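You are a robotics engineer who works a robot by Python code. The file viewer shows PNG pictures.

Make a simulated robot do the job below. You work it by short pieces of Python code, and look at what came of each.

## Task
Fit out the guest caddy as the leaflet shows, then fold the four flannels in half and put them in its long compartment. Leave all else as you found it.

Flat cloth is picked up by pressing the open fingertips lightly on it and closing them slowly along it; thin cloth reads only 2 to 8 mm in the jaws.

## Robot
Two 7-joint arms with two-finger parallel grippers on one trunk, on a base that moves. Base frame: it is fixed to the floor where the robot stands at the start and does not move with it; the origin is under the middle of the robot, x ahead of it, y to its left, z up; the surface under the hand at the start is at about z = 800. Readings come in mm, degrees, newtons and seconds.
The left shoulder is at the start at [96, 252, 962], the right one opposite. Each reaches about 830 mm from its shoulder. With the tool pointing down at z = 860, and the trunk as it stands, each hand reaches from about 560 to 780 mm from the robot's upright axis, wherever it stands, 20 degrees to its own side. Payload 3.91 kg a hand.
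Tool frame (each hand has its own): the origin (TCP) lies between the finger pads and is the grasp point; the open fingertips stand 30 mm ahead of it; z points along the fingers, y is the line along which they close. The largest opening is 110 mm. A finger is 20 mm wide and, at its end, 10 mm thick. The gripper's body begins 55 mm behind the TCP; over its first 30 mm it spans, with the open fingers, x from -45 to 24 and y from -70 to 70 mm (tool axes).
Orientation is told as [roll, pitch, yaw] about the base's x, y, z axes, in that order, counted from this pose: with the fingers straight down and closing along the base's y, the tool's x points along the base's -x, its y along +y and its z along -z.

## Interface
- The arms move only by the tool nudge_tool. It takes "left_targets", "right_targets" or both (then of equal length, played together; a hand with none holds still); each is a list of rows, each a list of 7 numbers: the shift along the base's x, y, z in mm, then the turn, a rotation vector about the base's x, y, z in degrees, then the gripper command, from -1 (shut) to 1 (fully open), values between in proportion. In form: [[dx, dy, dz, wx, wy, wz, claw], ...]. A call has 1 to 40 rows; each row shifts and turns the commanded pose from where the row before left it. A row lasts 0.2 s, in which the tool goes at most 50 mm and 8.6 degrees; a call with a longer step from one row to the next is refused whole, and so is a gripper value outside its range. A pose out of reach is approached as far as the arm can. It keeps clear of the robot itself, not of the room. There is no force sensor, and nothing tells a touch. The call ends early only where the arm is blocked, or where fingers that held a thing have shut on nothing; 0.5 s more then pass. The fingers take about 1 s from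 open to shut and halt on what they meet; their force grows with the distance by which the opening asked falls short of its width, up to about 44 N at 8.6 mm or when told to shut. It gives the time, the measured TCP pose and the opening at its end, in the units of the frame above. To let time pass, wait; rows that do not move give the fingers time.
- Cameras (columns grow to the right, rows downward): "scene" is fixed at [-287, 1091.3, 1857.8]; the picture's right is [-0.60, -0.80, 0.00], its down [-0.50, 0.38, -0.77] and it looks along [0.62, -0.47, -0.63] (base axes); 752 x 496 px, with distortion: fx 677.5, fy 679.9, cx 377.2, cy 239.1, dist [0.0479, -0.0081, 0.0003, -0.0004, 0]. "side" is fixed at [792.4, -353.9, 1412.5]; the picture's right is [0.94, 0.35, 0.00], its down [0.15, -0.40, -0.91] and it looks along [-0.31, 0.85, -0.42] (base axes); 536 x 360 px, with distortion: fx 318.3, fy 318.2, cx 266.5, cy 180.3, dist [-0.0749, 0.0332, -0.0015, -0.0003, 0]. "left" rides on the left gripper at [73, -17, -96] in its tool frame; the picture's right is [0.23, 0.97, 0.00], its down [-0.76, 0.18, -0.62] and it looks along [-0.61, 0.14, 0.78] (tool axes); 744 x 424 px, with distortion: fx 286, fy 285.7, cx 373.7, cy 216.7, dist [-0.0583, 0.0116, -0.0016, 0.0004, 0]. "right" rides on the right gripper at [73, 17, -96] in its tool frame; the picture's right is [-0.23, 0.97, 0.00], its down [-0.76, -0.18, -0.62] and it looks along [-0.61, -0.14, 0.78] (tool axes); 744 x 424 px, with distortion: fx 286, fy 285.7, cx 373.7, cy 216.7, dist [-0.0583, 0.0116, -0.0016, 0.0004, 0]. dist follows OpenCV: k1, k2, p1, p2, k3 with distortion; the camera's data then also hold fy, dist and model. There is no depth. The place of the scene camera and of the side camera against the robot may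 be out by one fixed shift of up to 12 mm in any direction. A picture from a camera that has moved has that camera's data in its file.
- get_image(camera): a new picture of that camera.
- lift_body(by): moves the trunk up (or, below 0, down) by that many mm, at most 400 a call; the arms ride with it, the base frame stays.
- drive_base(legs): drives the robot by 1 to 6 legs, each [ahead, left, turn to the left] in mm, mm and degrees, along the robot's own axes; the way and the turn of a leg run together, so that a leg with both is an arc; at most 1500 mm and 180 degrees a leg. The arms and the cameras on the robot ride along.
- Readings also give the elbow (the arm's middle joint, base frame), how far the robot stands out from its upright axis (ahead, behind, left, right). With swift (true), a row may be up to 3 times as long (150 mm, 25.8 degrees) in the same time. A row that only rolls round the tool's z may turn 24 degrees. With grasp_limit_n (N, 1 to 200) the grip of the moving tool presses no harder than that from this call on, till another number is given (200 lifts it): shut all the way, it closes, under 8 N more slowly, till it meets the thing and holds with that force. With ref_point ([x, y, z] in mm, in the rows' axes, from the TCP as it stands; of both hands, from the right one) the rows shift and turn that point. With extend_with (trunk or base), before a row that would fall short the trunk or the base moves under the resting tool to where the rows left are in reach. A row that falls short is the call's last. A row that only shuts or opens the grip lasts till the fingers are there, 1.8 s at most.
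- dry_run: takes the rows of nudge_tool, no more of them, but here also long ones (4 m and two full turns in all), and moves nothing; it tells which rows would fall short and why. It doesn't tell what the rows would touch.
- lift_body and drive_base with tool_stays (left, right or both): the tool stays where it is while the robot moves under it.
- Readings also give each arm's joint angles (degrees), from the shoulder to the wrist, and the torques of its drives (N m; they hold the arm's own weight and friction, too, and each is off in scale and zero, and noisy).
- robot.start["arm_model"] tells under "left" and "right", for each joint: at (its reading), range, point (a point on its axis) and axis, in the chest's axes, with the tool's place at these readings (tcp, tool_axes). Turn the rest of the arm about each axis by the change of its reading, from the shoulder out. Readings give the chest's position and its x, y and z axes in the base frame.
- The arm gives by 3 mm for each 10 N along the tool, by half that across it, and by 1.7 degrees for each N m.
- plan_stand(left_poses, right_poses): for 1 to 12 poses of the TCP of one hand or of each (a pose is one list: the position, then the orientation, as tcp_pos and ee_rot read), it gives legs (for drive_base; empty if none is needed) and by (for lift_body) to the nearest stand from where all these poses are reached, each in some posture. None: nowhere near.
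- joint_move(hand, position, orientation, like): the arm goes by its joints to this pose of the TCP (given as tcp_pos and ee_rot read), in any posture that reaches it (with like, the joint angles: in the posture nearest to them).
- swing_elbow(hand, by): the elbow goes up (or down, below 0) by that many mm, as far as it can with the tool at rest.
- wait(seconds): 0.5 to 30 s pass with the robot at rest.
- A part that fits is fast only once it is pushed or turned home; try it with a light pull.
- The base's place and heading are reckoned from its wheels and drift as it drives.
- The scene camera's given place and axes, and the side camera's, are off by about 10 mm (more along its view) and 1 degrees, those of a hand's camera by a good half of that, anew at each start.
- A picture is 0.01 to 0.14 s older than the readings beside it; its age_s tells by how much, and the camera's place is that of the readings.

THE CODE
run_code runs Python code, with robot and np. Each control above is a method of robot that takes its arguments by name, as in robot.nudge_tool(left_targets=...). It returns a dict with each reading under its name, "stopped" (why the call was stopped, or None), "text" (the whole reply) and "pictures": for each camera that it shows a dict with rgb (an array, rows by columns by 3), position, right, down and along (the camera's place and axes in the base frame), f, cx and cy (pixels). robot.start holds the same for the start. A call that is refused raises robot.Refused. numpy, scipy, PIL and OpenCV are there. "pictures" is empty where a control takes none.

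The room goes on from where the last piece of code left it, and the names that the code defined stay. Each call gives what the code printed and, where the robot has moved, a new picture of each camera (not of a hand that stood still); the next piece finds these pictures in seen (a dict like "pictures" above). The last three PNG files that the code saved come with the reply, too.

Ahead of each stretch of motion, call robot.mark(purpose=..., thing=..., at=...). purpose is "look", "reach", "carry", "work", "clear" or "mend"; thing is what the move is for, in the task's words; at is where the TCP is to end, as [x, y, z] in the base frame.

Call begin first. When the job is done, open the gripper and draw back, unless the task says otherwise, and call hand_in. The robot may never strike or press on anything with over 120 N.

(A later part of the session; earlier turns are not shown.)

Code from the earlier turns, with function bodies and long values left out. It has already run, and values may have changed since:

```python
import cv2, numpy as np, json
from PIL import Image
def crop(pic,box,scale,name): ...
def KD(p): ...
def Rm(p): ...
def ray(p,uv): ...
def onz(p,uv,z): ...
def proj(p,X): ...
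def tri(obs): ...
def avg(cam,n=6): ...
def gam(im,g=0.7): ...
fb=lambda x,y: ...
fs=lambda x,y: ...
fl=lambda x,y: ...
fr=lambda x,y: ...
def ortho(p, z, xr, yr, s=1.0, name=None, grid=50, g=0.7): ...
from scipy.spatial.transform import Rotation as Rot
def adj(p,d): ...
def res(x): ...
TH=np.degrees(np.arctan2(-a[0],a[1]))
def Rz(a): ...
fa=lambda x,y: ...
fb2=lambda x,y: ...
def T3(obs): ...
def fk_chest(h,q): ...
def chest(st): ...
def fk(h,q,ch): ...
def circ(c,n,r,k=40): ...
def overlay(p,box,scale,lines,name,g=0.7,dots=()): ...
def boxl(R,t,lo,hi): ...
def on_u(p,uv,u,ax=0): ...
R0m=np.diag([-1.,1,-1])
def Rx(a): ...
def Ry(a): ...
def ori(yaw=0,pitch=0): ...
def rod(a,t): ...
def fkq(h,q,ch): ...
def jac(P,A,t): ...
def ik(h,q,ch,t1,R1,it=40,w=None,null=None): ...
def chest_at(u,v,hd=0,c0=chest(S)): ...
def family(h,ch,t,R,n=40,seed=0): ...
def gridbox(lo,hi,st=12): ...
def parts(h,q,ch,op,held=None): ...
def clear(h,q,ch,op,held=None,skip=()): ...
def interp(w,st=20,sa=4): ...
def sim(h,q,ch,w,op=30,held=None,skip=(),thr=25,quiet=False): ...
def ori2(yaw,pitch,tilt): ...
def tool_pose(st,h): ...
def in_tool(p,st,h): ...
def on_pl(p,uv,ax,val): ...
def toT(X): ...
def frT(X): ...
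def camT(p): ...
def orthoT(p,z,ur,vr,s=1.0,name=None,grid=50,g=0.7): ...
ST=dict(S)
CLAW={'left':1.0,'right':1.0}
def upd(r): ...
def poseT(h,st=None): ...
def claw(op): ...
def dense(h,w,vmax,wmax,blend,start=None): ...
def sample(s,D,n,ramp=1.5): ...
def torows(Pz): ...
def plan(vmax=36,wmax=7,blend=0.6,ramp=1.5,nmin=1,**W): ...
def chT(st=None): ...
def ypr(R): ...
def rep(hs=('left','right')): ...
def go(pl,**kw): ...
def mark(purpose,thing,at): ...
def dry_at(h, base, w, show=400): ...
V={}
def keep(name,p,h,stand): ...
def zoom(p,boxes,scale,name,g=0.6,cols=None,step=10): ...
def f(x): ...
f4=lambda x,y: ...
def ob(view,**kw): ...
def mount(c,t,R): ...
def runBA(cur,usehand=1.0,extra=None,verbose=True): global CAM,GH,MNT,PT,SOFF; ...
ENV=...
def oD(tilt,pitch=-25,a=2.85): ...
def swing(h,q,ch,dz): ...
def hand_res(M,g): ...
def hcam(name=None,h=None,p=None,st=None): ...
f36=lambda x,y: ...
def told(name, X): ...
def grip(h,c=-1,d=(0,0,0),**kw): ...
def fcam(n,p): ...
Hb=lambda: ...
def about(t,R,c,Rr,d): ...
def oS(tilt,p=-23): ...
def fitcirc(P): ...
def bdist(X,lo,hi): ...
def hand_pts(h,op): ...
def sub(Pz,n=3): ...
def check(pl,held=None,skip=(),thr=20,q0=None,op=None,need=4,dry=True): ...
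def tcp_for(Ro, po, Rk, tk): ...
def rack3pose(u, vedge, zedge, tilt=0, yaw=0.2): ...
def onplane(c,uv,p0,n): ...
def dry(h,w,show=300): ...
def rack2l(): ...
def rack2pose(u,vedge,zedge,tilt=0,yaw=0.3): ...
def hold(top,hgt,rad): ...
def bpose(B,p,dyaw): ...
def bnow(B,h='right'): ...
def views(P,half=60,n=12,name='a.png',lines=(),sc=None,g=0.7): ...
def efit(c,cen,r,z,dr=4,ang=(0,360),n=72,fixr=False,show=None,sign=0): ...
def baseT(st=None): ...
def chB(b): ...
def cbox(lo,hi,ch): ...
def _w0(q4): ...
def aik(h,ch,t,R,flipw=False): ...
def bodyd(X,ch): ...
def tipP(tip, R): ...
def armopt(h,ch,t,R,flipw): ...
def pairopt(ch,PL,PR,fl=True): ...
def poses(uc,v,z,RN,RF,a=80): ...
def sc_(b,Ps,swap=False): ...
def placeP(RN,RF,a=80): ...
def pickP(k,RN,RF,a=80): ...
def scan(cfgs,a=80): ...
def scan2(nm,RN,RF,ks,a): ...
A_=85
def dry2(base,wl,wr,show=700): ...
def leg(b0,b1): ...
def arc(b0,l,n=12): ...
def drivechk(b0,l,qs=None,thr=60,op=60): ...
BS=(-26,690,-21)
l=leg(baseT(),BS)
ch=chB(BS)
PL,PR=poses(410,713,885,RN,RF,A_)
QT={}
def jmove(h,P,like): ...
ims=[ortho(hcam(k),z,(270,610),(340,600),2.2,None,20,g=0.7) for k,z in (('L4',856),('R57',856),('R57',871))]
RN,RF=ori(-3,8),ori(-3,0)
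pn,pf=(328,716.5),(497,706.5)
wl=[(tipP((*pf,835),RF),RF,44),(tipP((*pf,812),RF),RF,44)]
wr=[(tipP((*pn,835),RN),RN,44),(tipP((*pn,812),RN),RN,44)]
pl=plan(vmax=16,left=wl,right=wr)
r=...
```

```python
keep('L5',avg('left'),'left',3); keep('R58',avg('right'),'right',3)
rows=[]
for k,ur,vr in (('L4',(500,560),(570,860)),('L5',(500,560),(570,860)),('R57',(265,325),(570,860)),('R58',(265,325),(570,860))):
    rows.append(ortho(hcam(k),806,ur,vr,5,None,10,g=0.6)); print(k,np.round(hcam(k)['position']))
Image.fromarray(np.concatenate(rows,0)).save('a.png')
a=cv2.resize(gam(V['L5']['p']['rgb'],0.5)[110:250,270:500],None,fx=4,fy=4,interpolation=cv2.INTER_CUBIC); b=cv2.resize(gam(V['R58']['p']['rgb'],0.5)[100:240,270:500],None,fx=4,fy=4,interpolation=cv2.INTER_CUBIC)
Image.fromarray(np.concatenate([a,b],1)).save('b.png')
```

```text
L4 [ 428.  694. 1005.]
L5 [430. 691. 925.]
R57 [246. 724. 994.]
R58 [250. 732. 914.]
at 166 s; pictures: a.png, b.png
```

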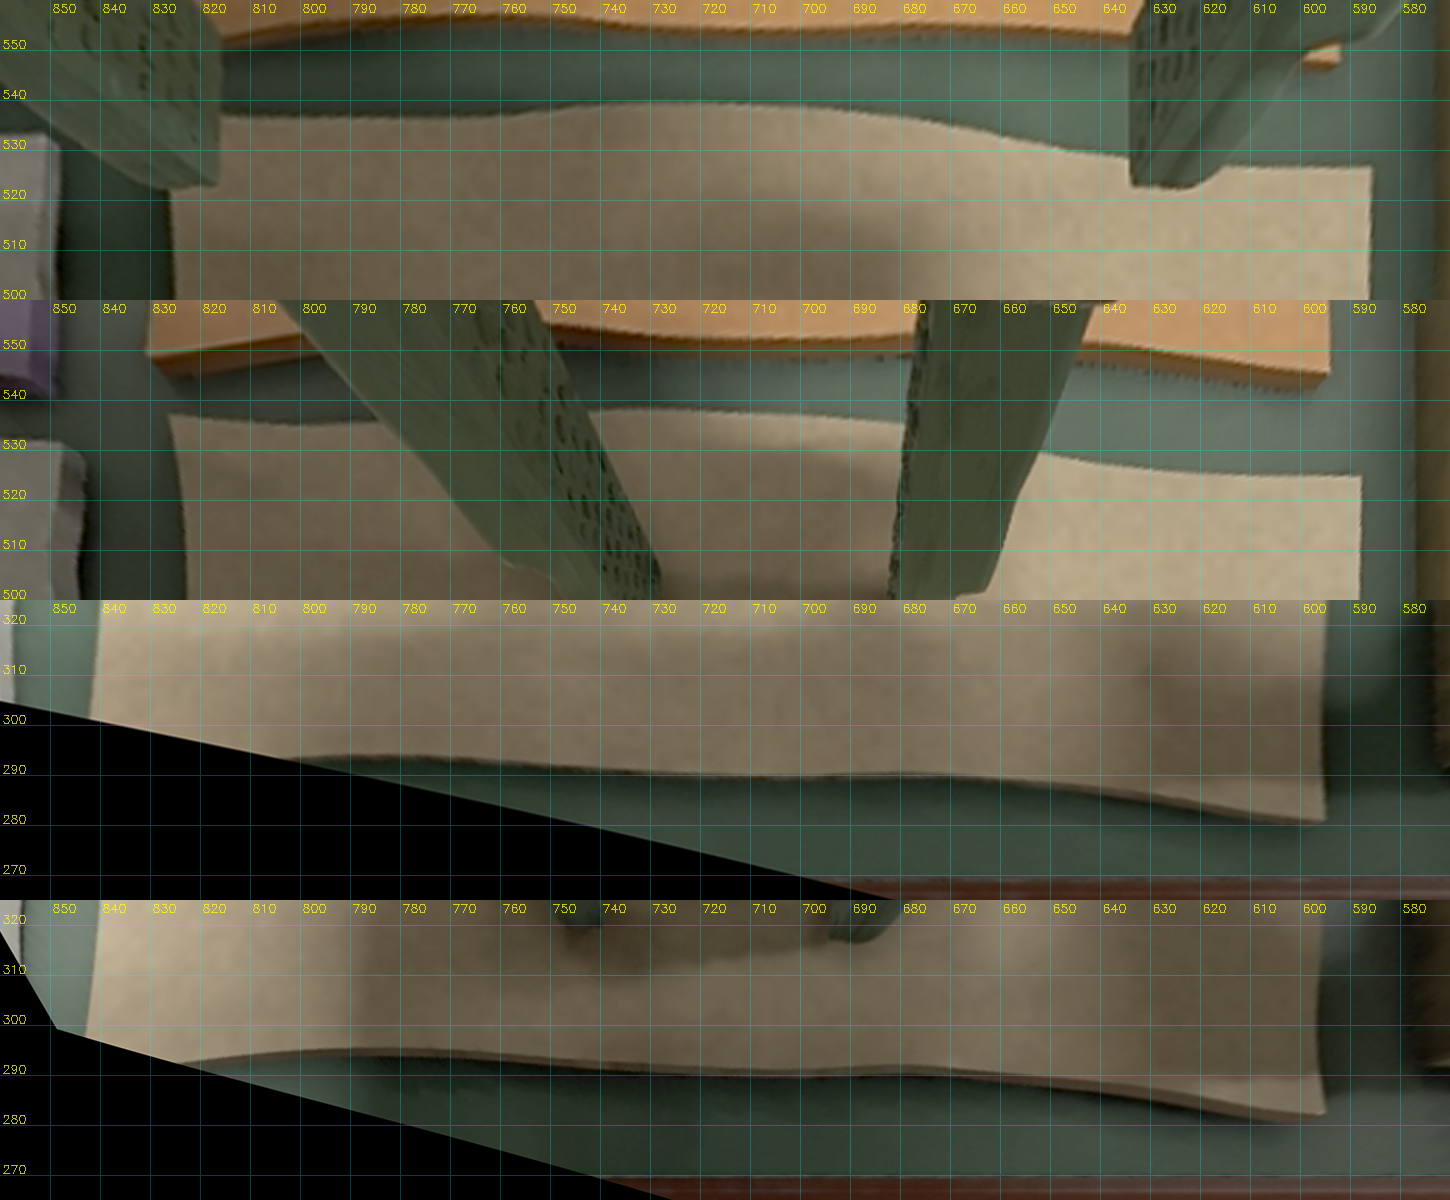

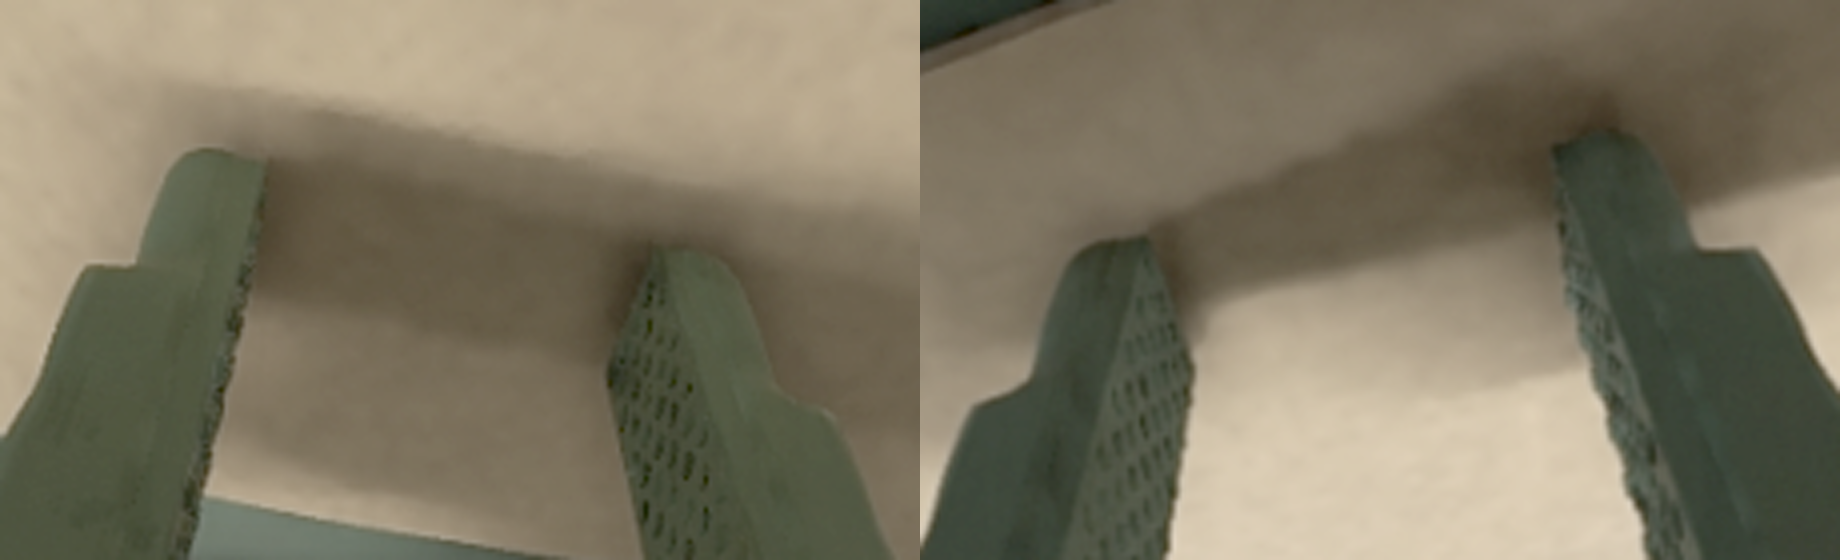

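```python
def rowsT(*rows): return [[float(x) for x in Rz(TH)@np.array(r_[:3],float)]+[0,0,0,float(r_[3])] for r_ in rows]
c44=claw(44)
r=upd(robot.nudge_tool(left_targets=rowsT((0,0,-4,c44),(0,0,-2.5,c44)),right_targets=rowsT((0,0,-1,c44),(0,0,-0.7,c44)))); rep()
ZC={'left':834.5-6.5,'right':835.6-1.7}
for h in ZC: print(h,'z miss',round(poseT(h)[0][2]-ZC[h],1))
```

```text
left [496.9 706.3 830.8] [-0.1  0.3 -3.2] w 43.3 q [98.0, 44.0, -78.0, 109.0, 75.0, -92.0, 82.0] elb [ 441. 1010. 1019.] tq [13.91, 0.58, 6.38, 1.44, 0.07, 0.1, -0.1]
right [323.9 716.5 835.8] [-0.  -8.  -3.2] w 44.7 q [110.0, -12.0, -98.0, 101.0, -108.0, 87.0, -84.0] elb [ 282.  411. 1051.] tq [11.72, -3.18, 4.14, 1.44, 0.25, -0.17, 0.07]
t 166.7 chest [  28.3  674.6 1116.9] stopped: None
left z miss 2.8
right z miss 1.9
at 167 s; pictures: scene, left, side
```

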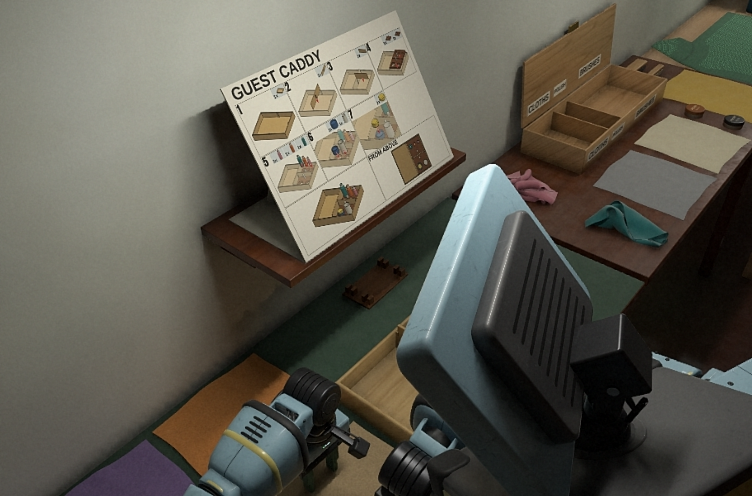

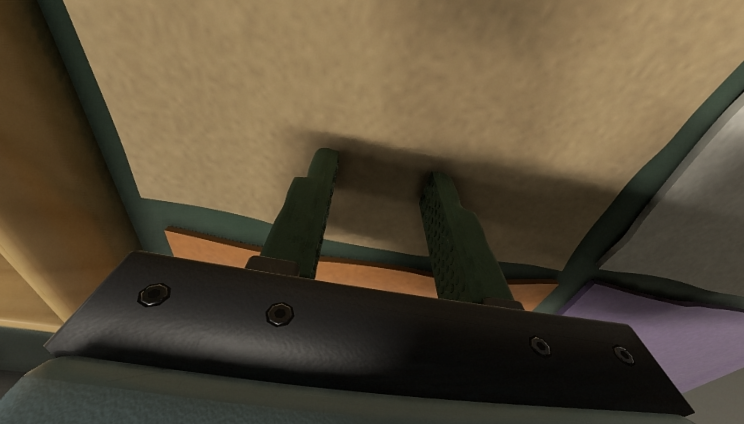

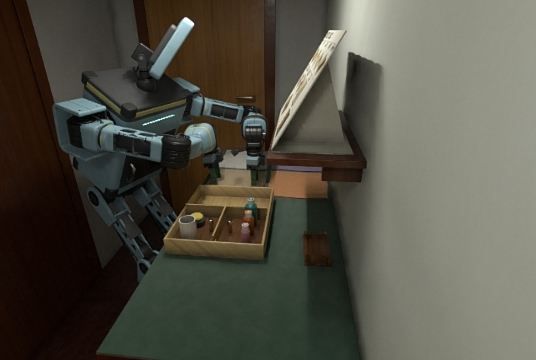

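```python
mark('work','tan flannel',poseT('right')[0])
rows=[[0,0,0,0,0,0,claw(o)] for o in (38,32,26,20,14)]+[[0,0,0,0,0,0,-1.]]
r=upd(robot.nudge_tool(left_targets=rows,right_targets=rows)); CLAW['left']=CLAW['right']=-1.; rep()
keep('L6',avg('left',3),'left',3); keep('R59',avg('right',3),'right',3)
a=cv2.resize(gam(V['L6']['p']['rgb'],0.6)[60:290,220:540],None,fx=3,fy=3,interpolation=cv2.INTER_CUBIC); b=cv2.resize(gam(V['R59']['p']['rgb'],0.6)[50:280,220:540],None,fx=3,fy=3,interpolation=cv2.INTER_CUBIC)
Image.fromarray(np.concatenate([a,b],1)).save('b.png')
```

```text
left [496.9 705.9 830.8] [-0.2  0.  -3.3] w 5.5 q [98.0, 44.0, -78.0, 110.0, 75.0, -92.0, 82.0] elb [ 441. 1010. 1019.] tq [13.53, 2.14, 6.52, 1.04, -0.25, -0.07, -0.13]
right [323.6 717.1 835.6] [-0.1 -8.3 -3.1] w 5.2 q [110.0, -12.0, -98.0, 101.0, -108.0, 87.0, -84.0] elb [ 281.  412. 1051.] tq [11.54, -2.99, 3.87, 1.22, 0.3, -0.05, 0.03]
t 173.9 chest [  28.2  674.7 1116.9] stopped: None
at 174 s; pictures: scene, right, left, side, b.png
```

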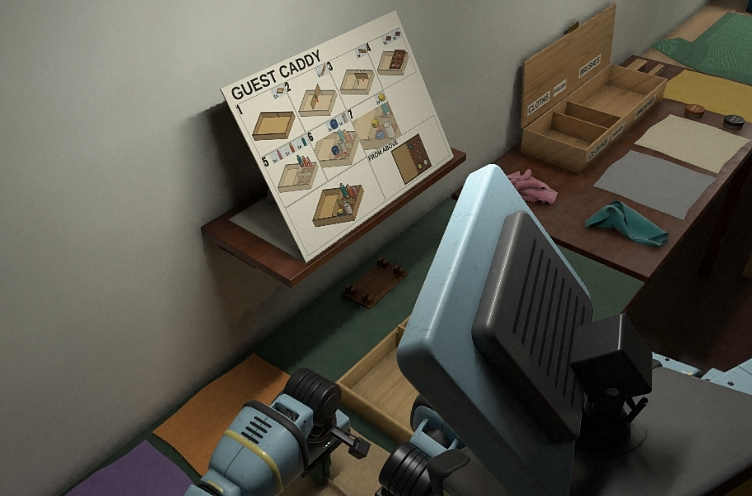

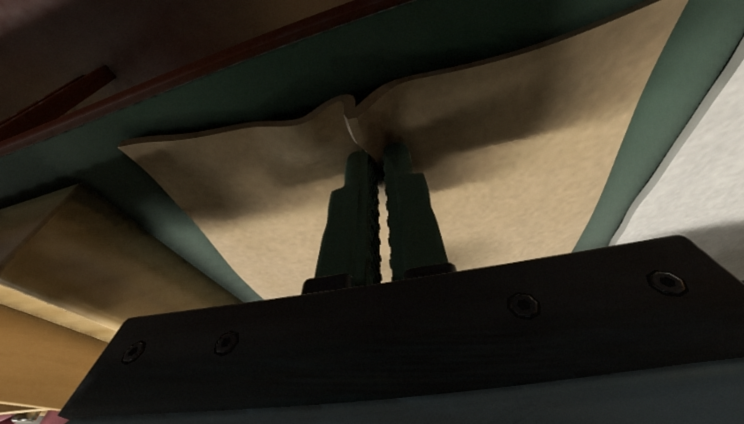

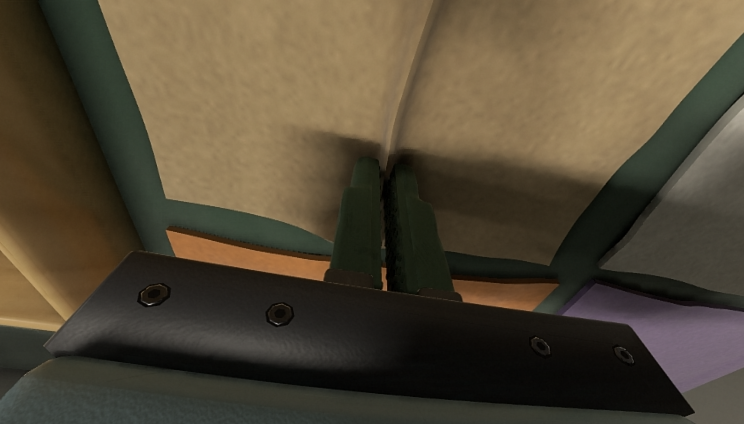

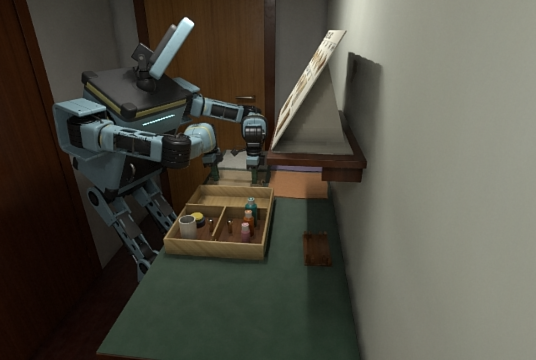

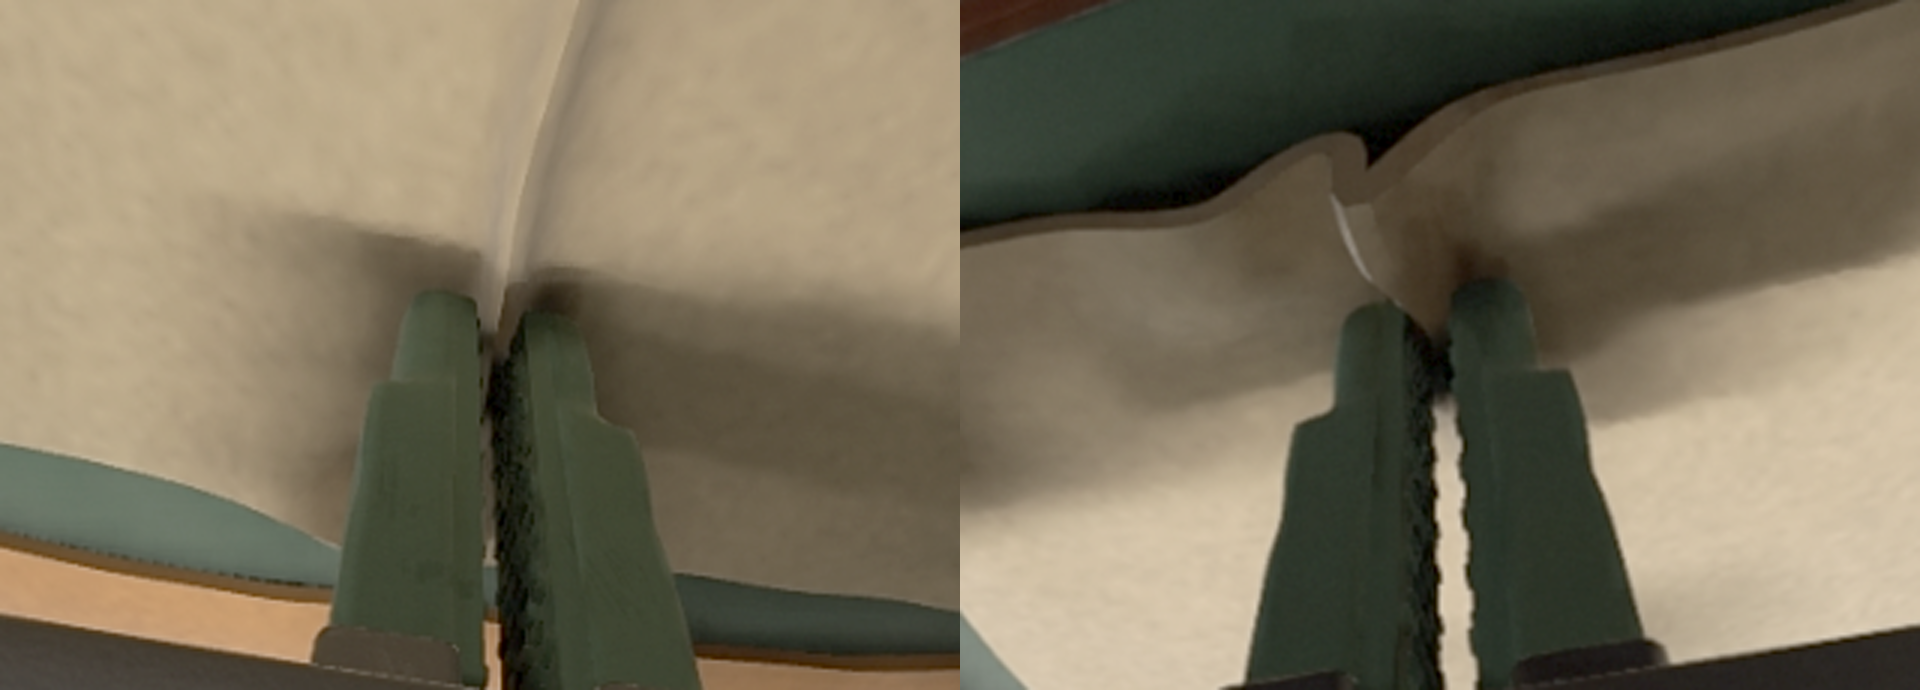

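```python
RN0,RF0=ori(0,8),ori(0,0)
wl=[(tipP((497,706.5,880),RF),RF),(tipP((501,704,926),RF0),RF0)]; wr=[(tipP((328,716.5,884),RN),RN),(tipP((332,708,930),RN0),RN0)]
pl=plan(vmax=16,left=wl,right=wr)
if check(pl,skip=(('finger','table'),),thr=25):
    mark('work','tan flannel',wr[-1][0]); r=go(pl)
    sd=avg('side',6); zoom(sd,[(160,110,340,260)],7,'a.png',g=0.6,step=50)
```

```text
left 10 rows; q [ 110.   43.  -71.  110.   88. -104.   87.] err0 elbz [1019, 1033, 1052, 1071, 1073] {}
right 10 rows; q [120. -11. -83. 103. -96.  96. -88.] err0 elbz [1051, 1068, 1090, 1113, 1115] {}
dry: every row is in reach | clear
left miss [ 0.4  0.8 -2.4] 0.4
right miss [ 0.4 -0.4 -1.7] 0.49
left [501.4 704.8 953.6] [0.2 0.1 0.3] w 5.2 q [110.0, 43.0, -71.0, 110.0, 88.0, -104.0, 87.0] elb [ 456. 1001. 1072.] tq [16.2, -0.09, 7.84, 0.65, 0.1, -0.04, -0.11]
right [328.2 707.6 959.4] [ 0.1 -7.6 -0.3] w 4.9 q [120.0, -11.0, -84.0, 103.0, -95.0, 96.0, -88.0] elb [ 285.  401. 1115.] tq [13.38, -1.13, 5.21, -0.12, -0.15, -0.08, 0.05]
t 176.5 chest [  28.8  674.7 1116.7] stopped: None
at 178 s; pictures: scene, right, left, side, a.png
```

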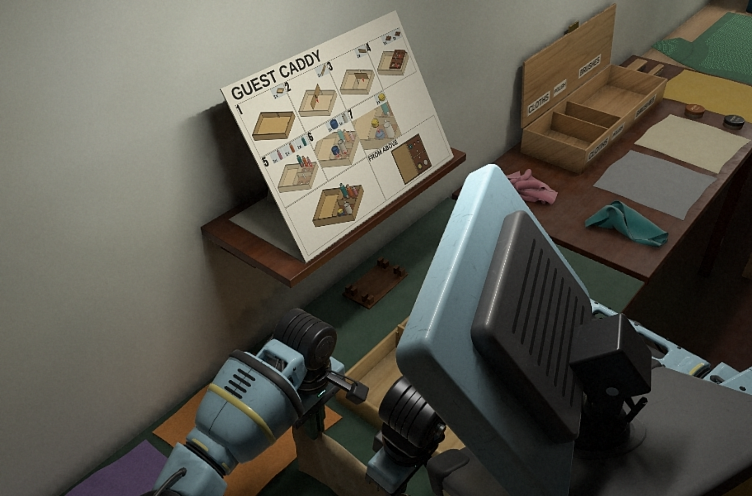

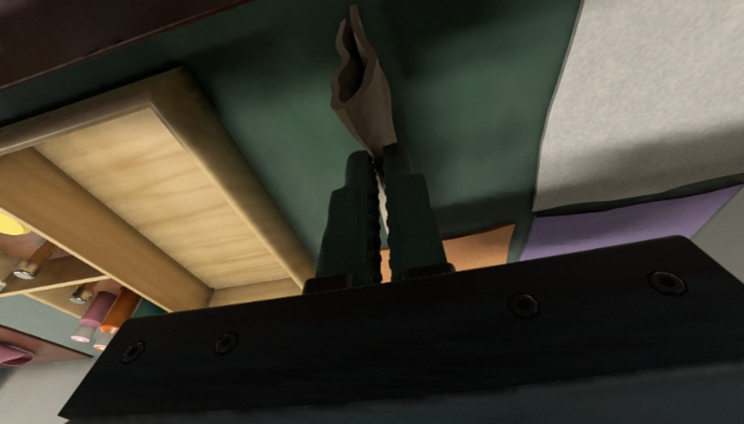

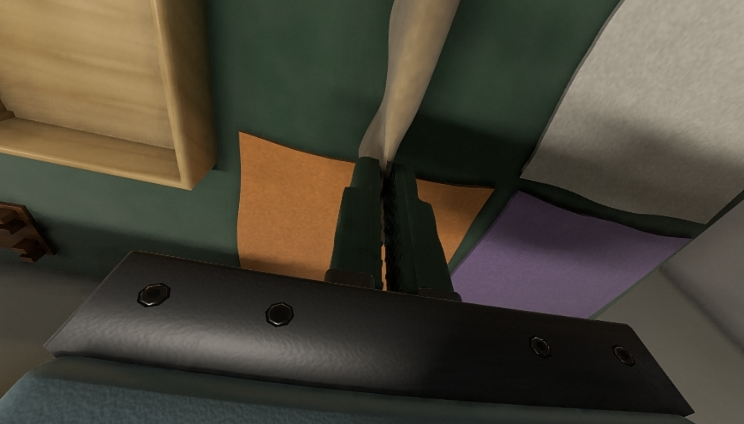

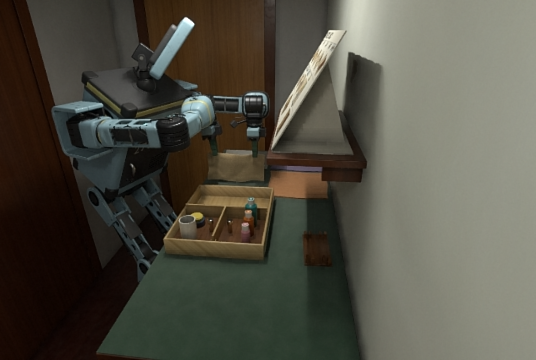

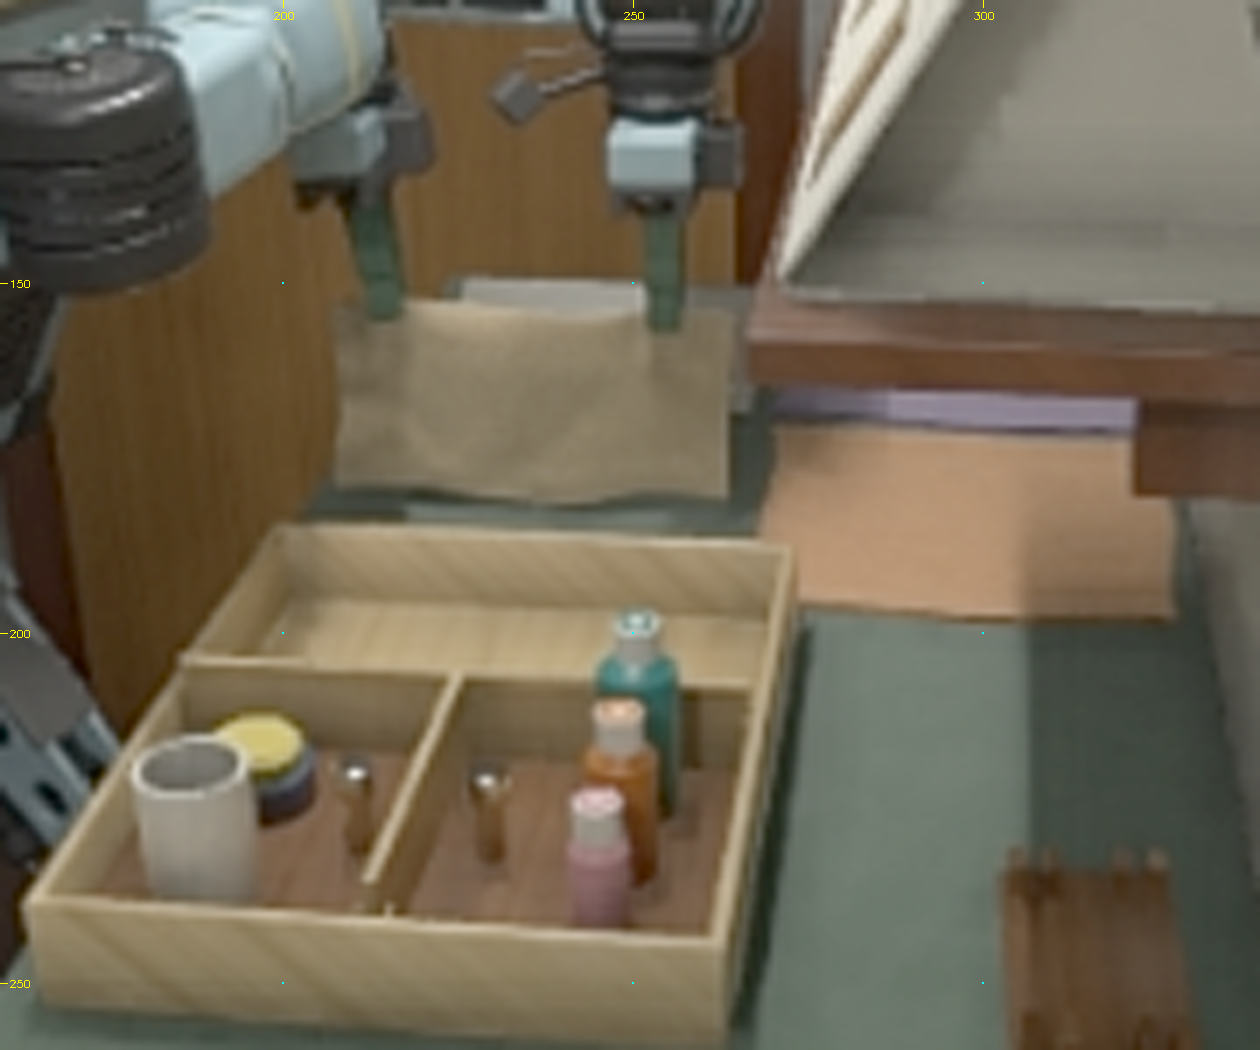

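```python
keep('L7',avg('left',3),'left',3); keep('R60',avg('right',3),'right',3)
ims=[ortho(hcam(k),z,(270,610),(340,600),2.2,None,20,g=0.7) for k,z in (('L7',851),('R60',855),('R60',870))]
Image.fromarray(np.concatenate(ims,1)).save('a.png')
c=fcam('sd',sd)
px=lambda x,y:(160+(x+.5)/7-.5,110+(y+.5)/7-.5)
print(on_pl(c,[px(385,320),px(665,330),px(335,300),px(735,310),px(335,482),px(540,503),px(727,497),px(520,320)],1,698).round())
```

```text
[[331. 698. 927.]
 [501. 698. 927.]
 [301. 698. 938.]
 [543. 698. 941.]
 [291. 698. 817.]
 [421. 698. 809.]
 [538. 698. 819.]
 [413. 698. 930.]]
at 178 s; pictures: a.png
```

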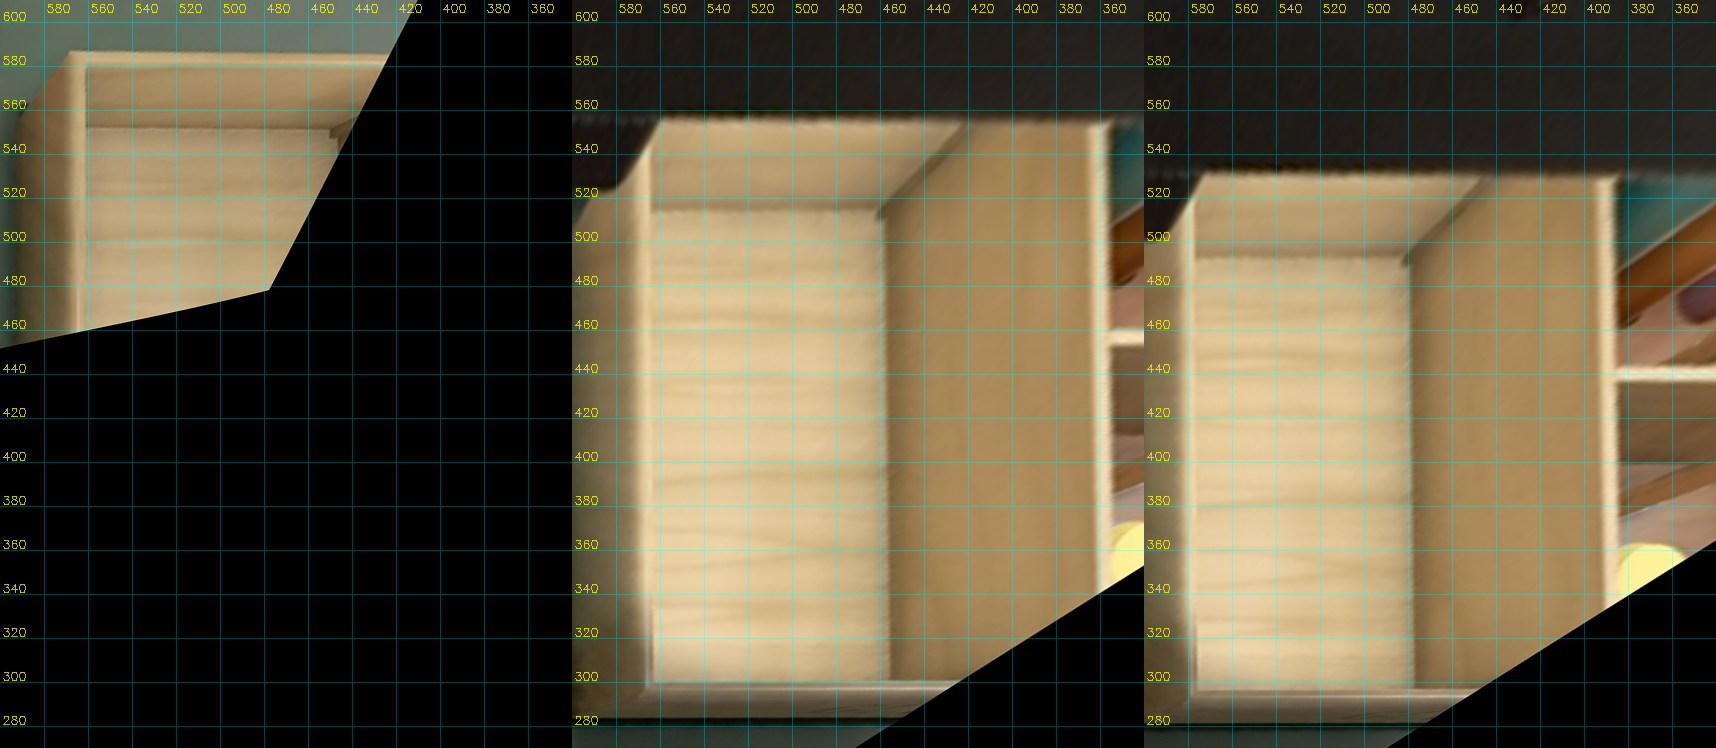

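```python
ENV0=dict(ENV)
CADK=[k for k in ENV if k not in('table','wall','side','rear','shelf','brR','brL','leaf1','leaf2','stand','blk1')]
def shiftenv(du,dv):
    for k in ENV0:
        if k in('side','rear'): continue
        lo,hi=ENV0[k]; d=np.array([du,dv,0])
        ENV[k]=(tuple(np.array(lo)+d),hi if len(hi)==2 else tuple(np.array(hi)+d))
shiftenv(-1,7)
def two(path,uN,sep,RN,RF,dL=(0,-3,-4),op=None):
    wl=[(tipP(np.array([uN+sep+(p[2] if len(p)>2 else 0),p[0],p[1]])+dL,RF),RF,op) for p in path]
    wr=[(tipP(np.array([uN+(p[2] if len(p)>2 else 0),p[0],p[1]]),RN),RN,op) for p in path]
    return wl,wr
sep=np.linalg.norm(np.array([497,706.5+3])-[328,716.5])+1; print(sep)
wl,wr=two([(630,984,-6),(566,986),(552,950),(549,926),(434,820)],355,sep,RN0,RF0)
pl=plan(vmax=17,left=wl,right=wr,blend=0.5)
print(np.array([p[0] for p in pl['right']]).round().T)
if check(pl,skip=(),thr=25,need=6):
    mark('carry','tan flannel',wr[-1][0]); r=go(pl)
    sd=avg('side',4); zoom(sd,[(160,110,340,260)],7,'a.png',g=0.6,step=50)
```

```text
170.14490828872147
[[ 328.  329.  332.  335.  338.  341.  343.  346.  347.  349.  350.  351.  351.  351.  351.  351.  351.  351.  351.  351.  351.  351.  351.  351.  351.]
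 [ 708.  703.  691.  677.  664.  650.  636.  621.  604.  588.  572.  562.  556.  551.  547.  537.  524.  512.  499.  487.  474.  462.  450.  438.  434.]
 [ 959.  963.  972.  981.  991. 1001. 1010. 1015. 1016. 1016. 1016. 1006.  990.  974.  958.  946.  934.  923.  911.  900.  888.  877.  865.  855.  851.]]
left 24 rows; q [108.  -8. -82.  45.  75. -89.  73.] err0 elbz [1072, 1083, 1100, 1109, 1100, 1079, 1066, 1055, 1048, 1048] {'finger/table': (12, 24.0), 'finger/longIn': (24, 24.0), 'body/teal': (7, 24.0), 'body/tealcap': (14, 24.0), 'fore/shelf': (24, 12.7)}
right 24 rows; q [ 107.   35.  -89.  119. -109.   86. -117.] err0 elbz [1115, 1125, 1138, 1136, 1117, 1091, 1072, 1056, 1045, 1045] {'finger/table': (16, 24.0)}
dry: every row is in reach | clear
left miss [-0.   0.3  1.7] 0.46
right miss [-0.4  0.5 -0.3] 0.25
left [525.1 431.3 847.7] [-0.3 -0.3 -0.2] w 5.2 q [110.0, -7.0, -86.0, 45.0, 80.0, -87.0, 74.0] elb [ 412.  718. 1058.] tq [17.76, -2.19, 4.75, 0.9, 0.02, 0.15, -0.1]
right [350.4 434.5 850.8] [-0.  -8.1  0.2] w 4.9 q [108.0, 35.0, -91.0, 119.0, -108.0, 85.0, -117.0] elb [ 157.  175. 1053.] tq [14.1, 0.2, 4.66, 1.93, -0.01, -0.04, 0.0]
t 183.3 chest [  28.4  675.  1117. ] stopped: None
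at 183 s; pictures: scene, right, left, side, a.png
```

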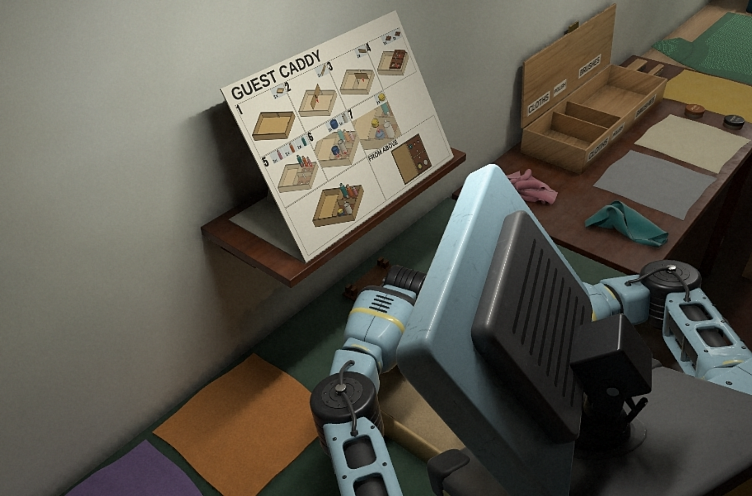

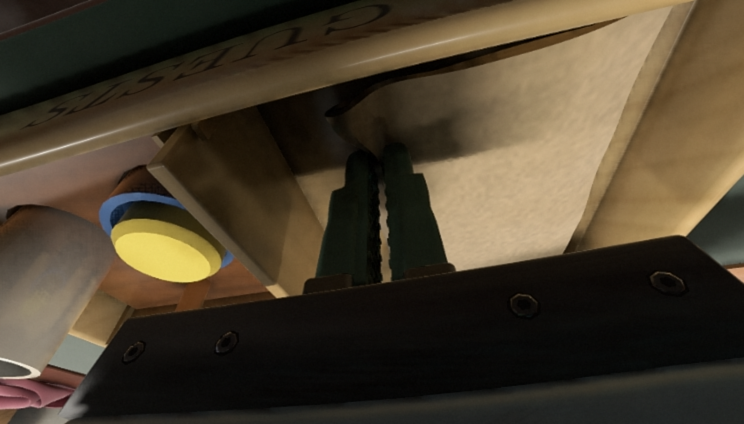

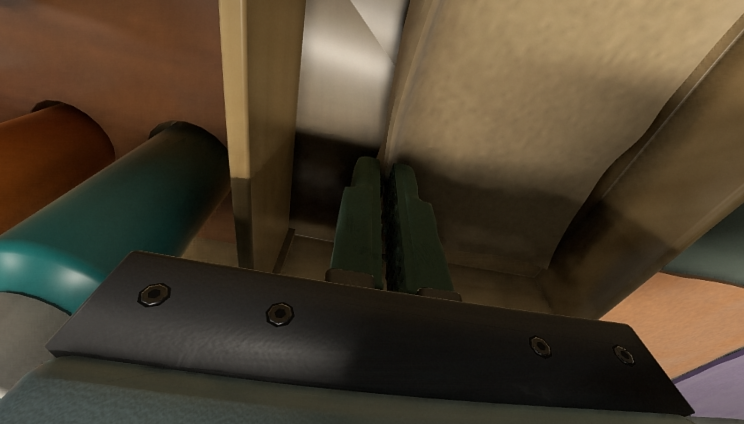

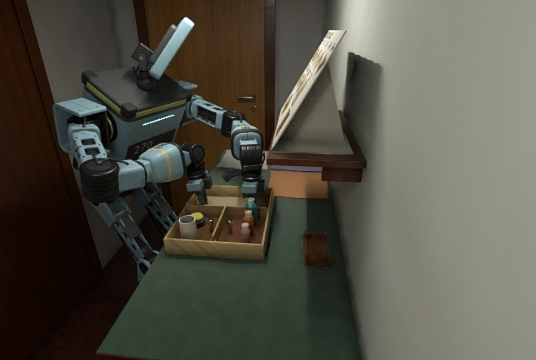

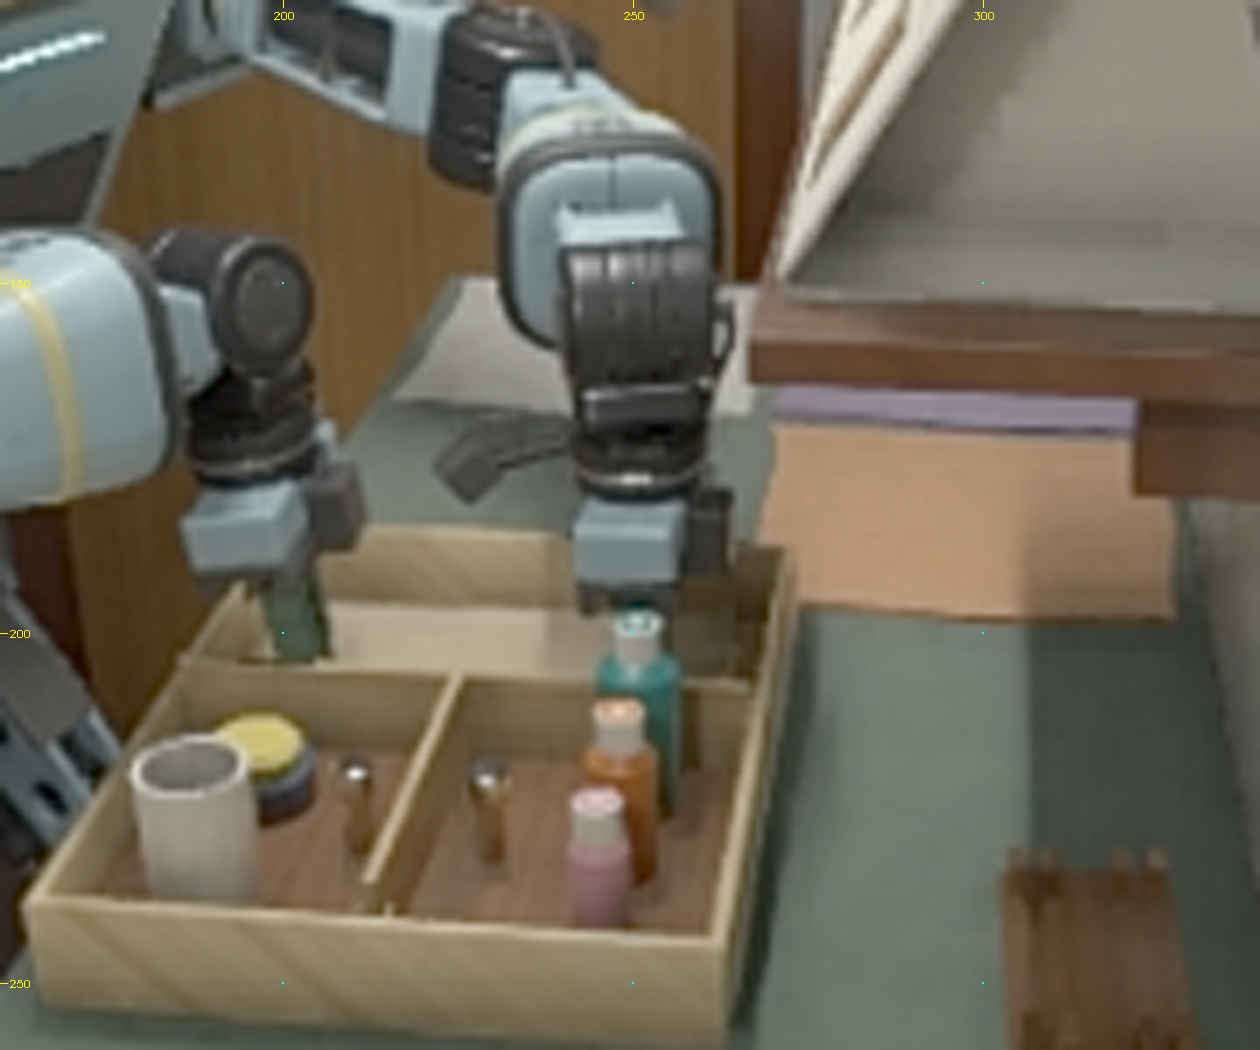

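```python
mark('clear','tan flannel',poseT('right')[0]+[0,10,85])
c30=claw(30)
r=upd(robot.nudge_tool(left_targets=rowsT((0,0,2,-1),(0,0,0,c30)),right_targets=rowsT((0,0,0,-1),(0,0,0,c30)))); CLAW['left']=CLAW['right']=c30; rep()
tl,Rl=poseT('left'); tr,Rr=poseT('right')
pl=plan(vmax=24,left=[(tl+[0,0,25],Rl,30),(tl+[0,45,90],Rl,40)],right=[(tr+[0,0,25],Rr,30),(tr+[0,45,90],Rr,40)])
if check(pl,thr=20,need=4):
    r=go(pl)
    keep('L8',avg('left',3),'left',3); keep('R61',avg('right',3),'right',3)
    ims=[ortho(hcam(k),z,(280,610),(370,600),3,None,20,g=0.6) for k,z in (('L8',814),('R61',818))]
    Image.fromarray(np.concatenate(ims,1)).save('a.png')
```

```text
left [525.  430.3 847.4] [ 0.1  0.  -0.2] w 30.2 q [110.0, -8.0, -86.0, 44.0, 80.0, -87.0, 73.0] elb [ 410.  716. 1059.] tq [20.87, -1.15, 5.48, 1.25, 0.1, -0.07, -0.05]
right [350.4 434.3 850.7] [-0.1 -8.1  0.2] w 29.9 q [109.0, 35.0, -91.0, 119.0, -108.0, 85.0, -117.0] elb [ 157.  175. 1053.] tq [14.74, -0.72, 4.83, 1.23, -0.1, -0.13, 0.02]
t 184.3 chest [  28.7  674.6 1116.9] stopped: None
left 6 rows; q [117.   4. -82.  63.  85. -96.  80.] err0 elbz [1058, 1080, 1099, 1099] {'finger/table': (13, 0.0), 'finger/longIn': (8, 0.0), 'body/teal': (6, 0.0), 'body/tealcap': (13, 0.0)}
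right 6 rows; q [ 117.   28.  -84.  120.  -97.   93. -110.] err0 elbz [1053, 1076, 1099, 1099] {'finger/table': (16, 0.0), 'finger/longIn': (12, 0.0)}
dry: every row is in reach | clear
left miss [-0.1  0.5  0.3] 0.1
right miss [ 0.3 -0.2  0.4] 0.14
left [524.8 475.7 937.7] [ 0.1 -0.1 -0.2] w 40.6 q [117.0, 4.0, -82.0, 63.0, 85.0, -96.0, 80.0] elb [ 445.  772. 1099.] tq [20.35, -1.0, 7.29, 0.88, 0.15, -0.13, -0.14]
right [350.7 479.2 941.1] [-0.1 -8.2  0.3] w 38.9 q [117.0, 28.0, -83.0, 120.0, -97.0, 93.0, -110.0] elb [ 192.  201. 1097.] tq [15.31, 0.02, 5.05, 0.23, -0.14, -0.07, 0.05]
t 186.1 chest [  29.2  674.6 1116. ] stopped: None
at 186 s; pictures: scene, right, left, side, a.png
```

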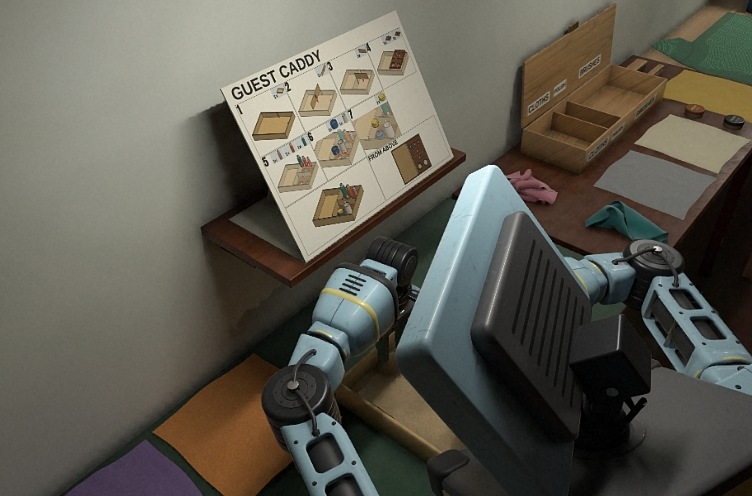

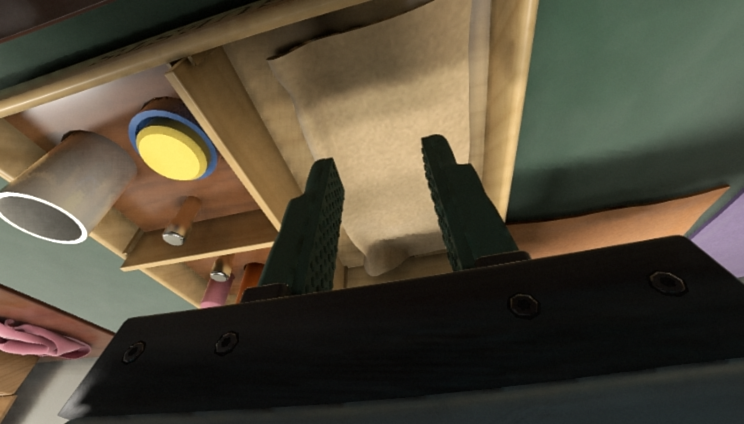

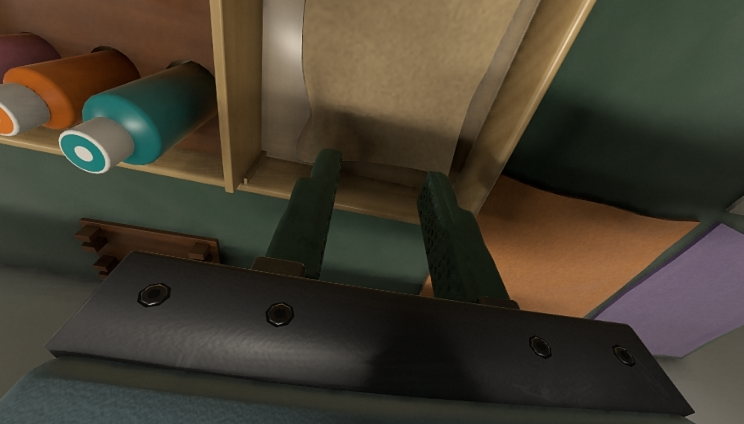

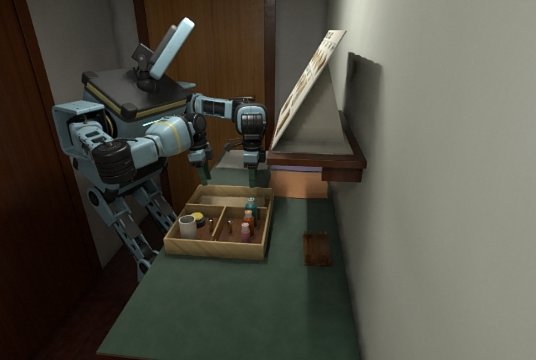

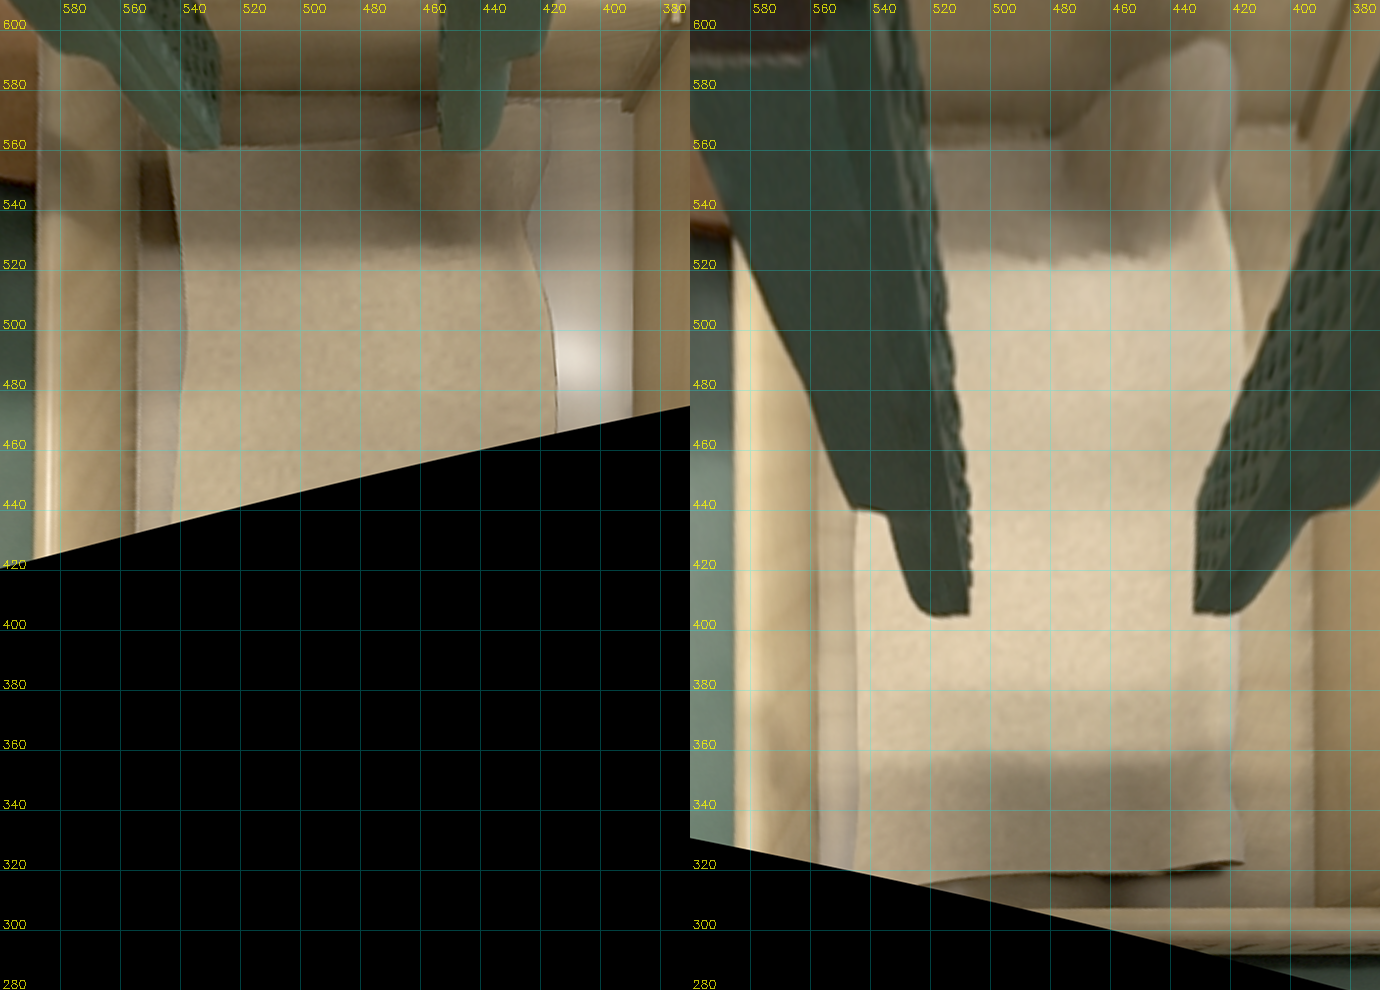

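```python
L8=avg('left',8); R61=avg('right',8)
a=cv2.resize(gam(L8['rgb'],0.55)[60:220,240:480],None,fx=4,fy=4,interpolation=cv2.INTER_CUBIC); b=cv2.resize(gam(R61['rgb'],0.6)[190:290,310:460],None,fx=6.4,fy=6.4,interpolation=cv2.INTER_CUBIC)
Image.fromarray(np.concatenate([a,b],1)).save('a.png')
b=cv2.resize(gam(R61['rgb'],0.55)[0:140,230:520],None,fx=5,fy=5,interpolation=cv2.INTER_CUBIC); Image.fromarray(b).save('b.png')
zoom(avg('side',8),[(180,170,290,230)],12,'c.png',g=0.6,step=50)
```

```text
at 186 s; pictures: a.png, b.png, c.png
```

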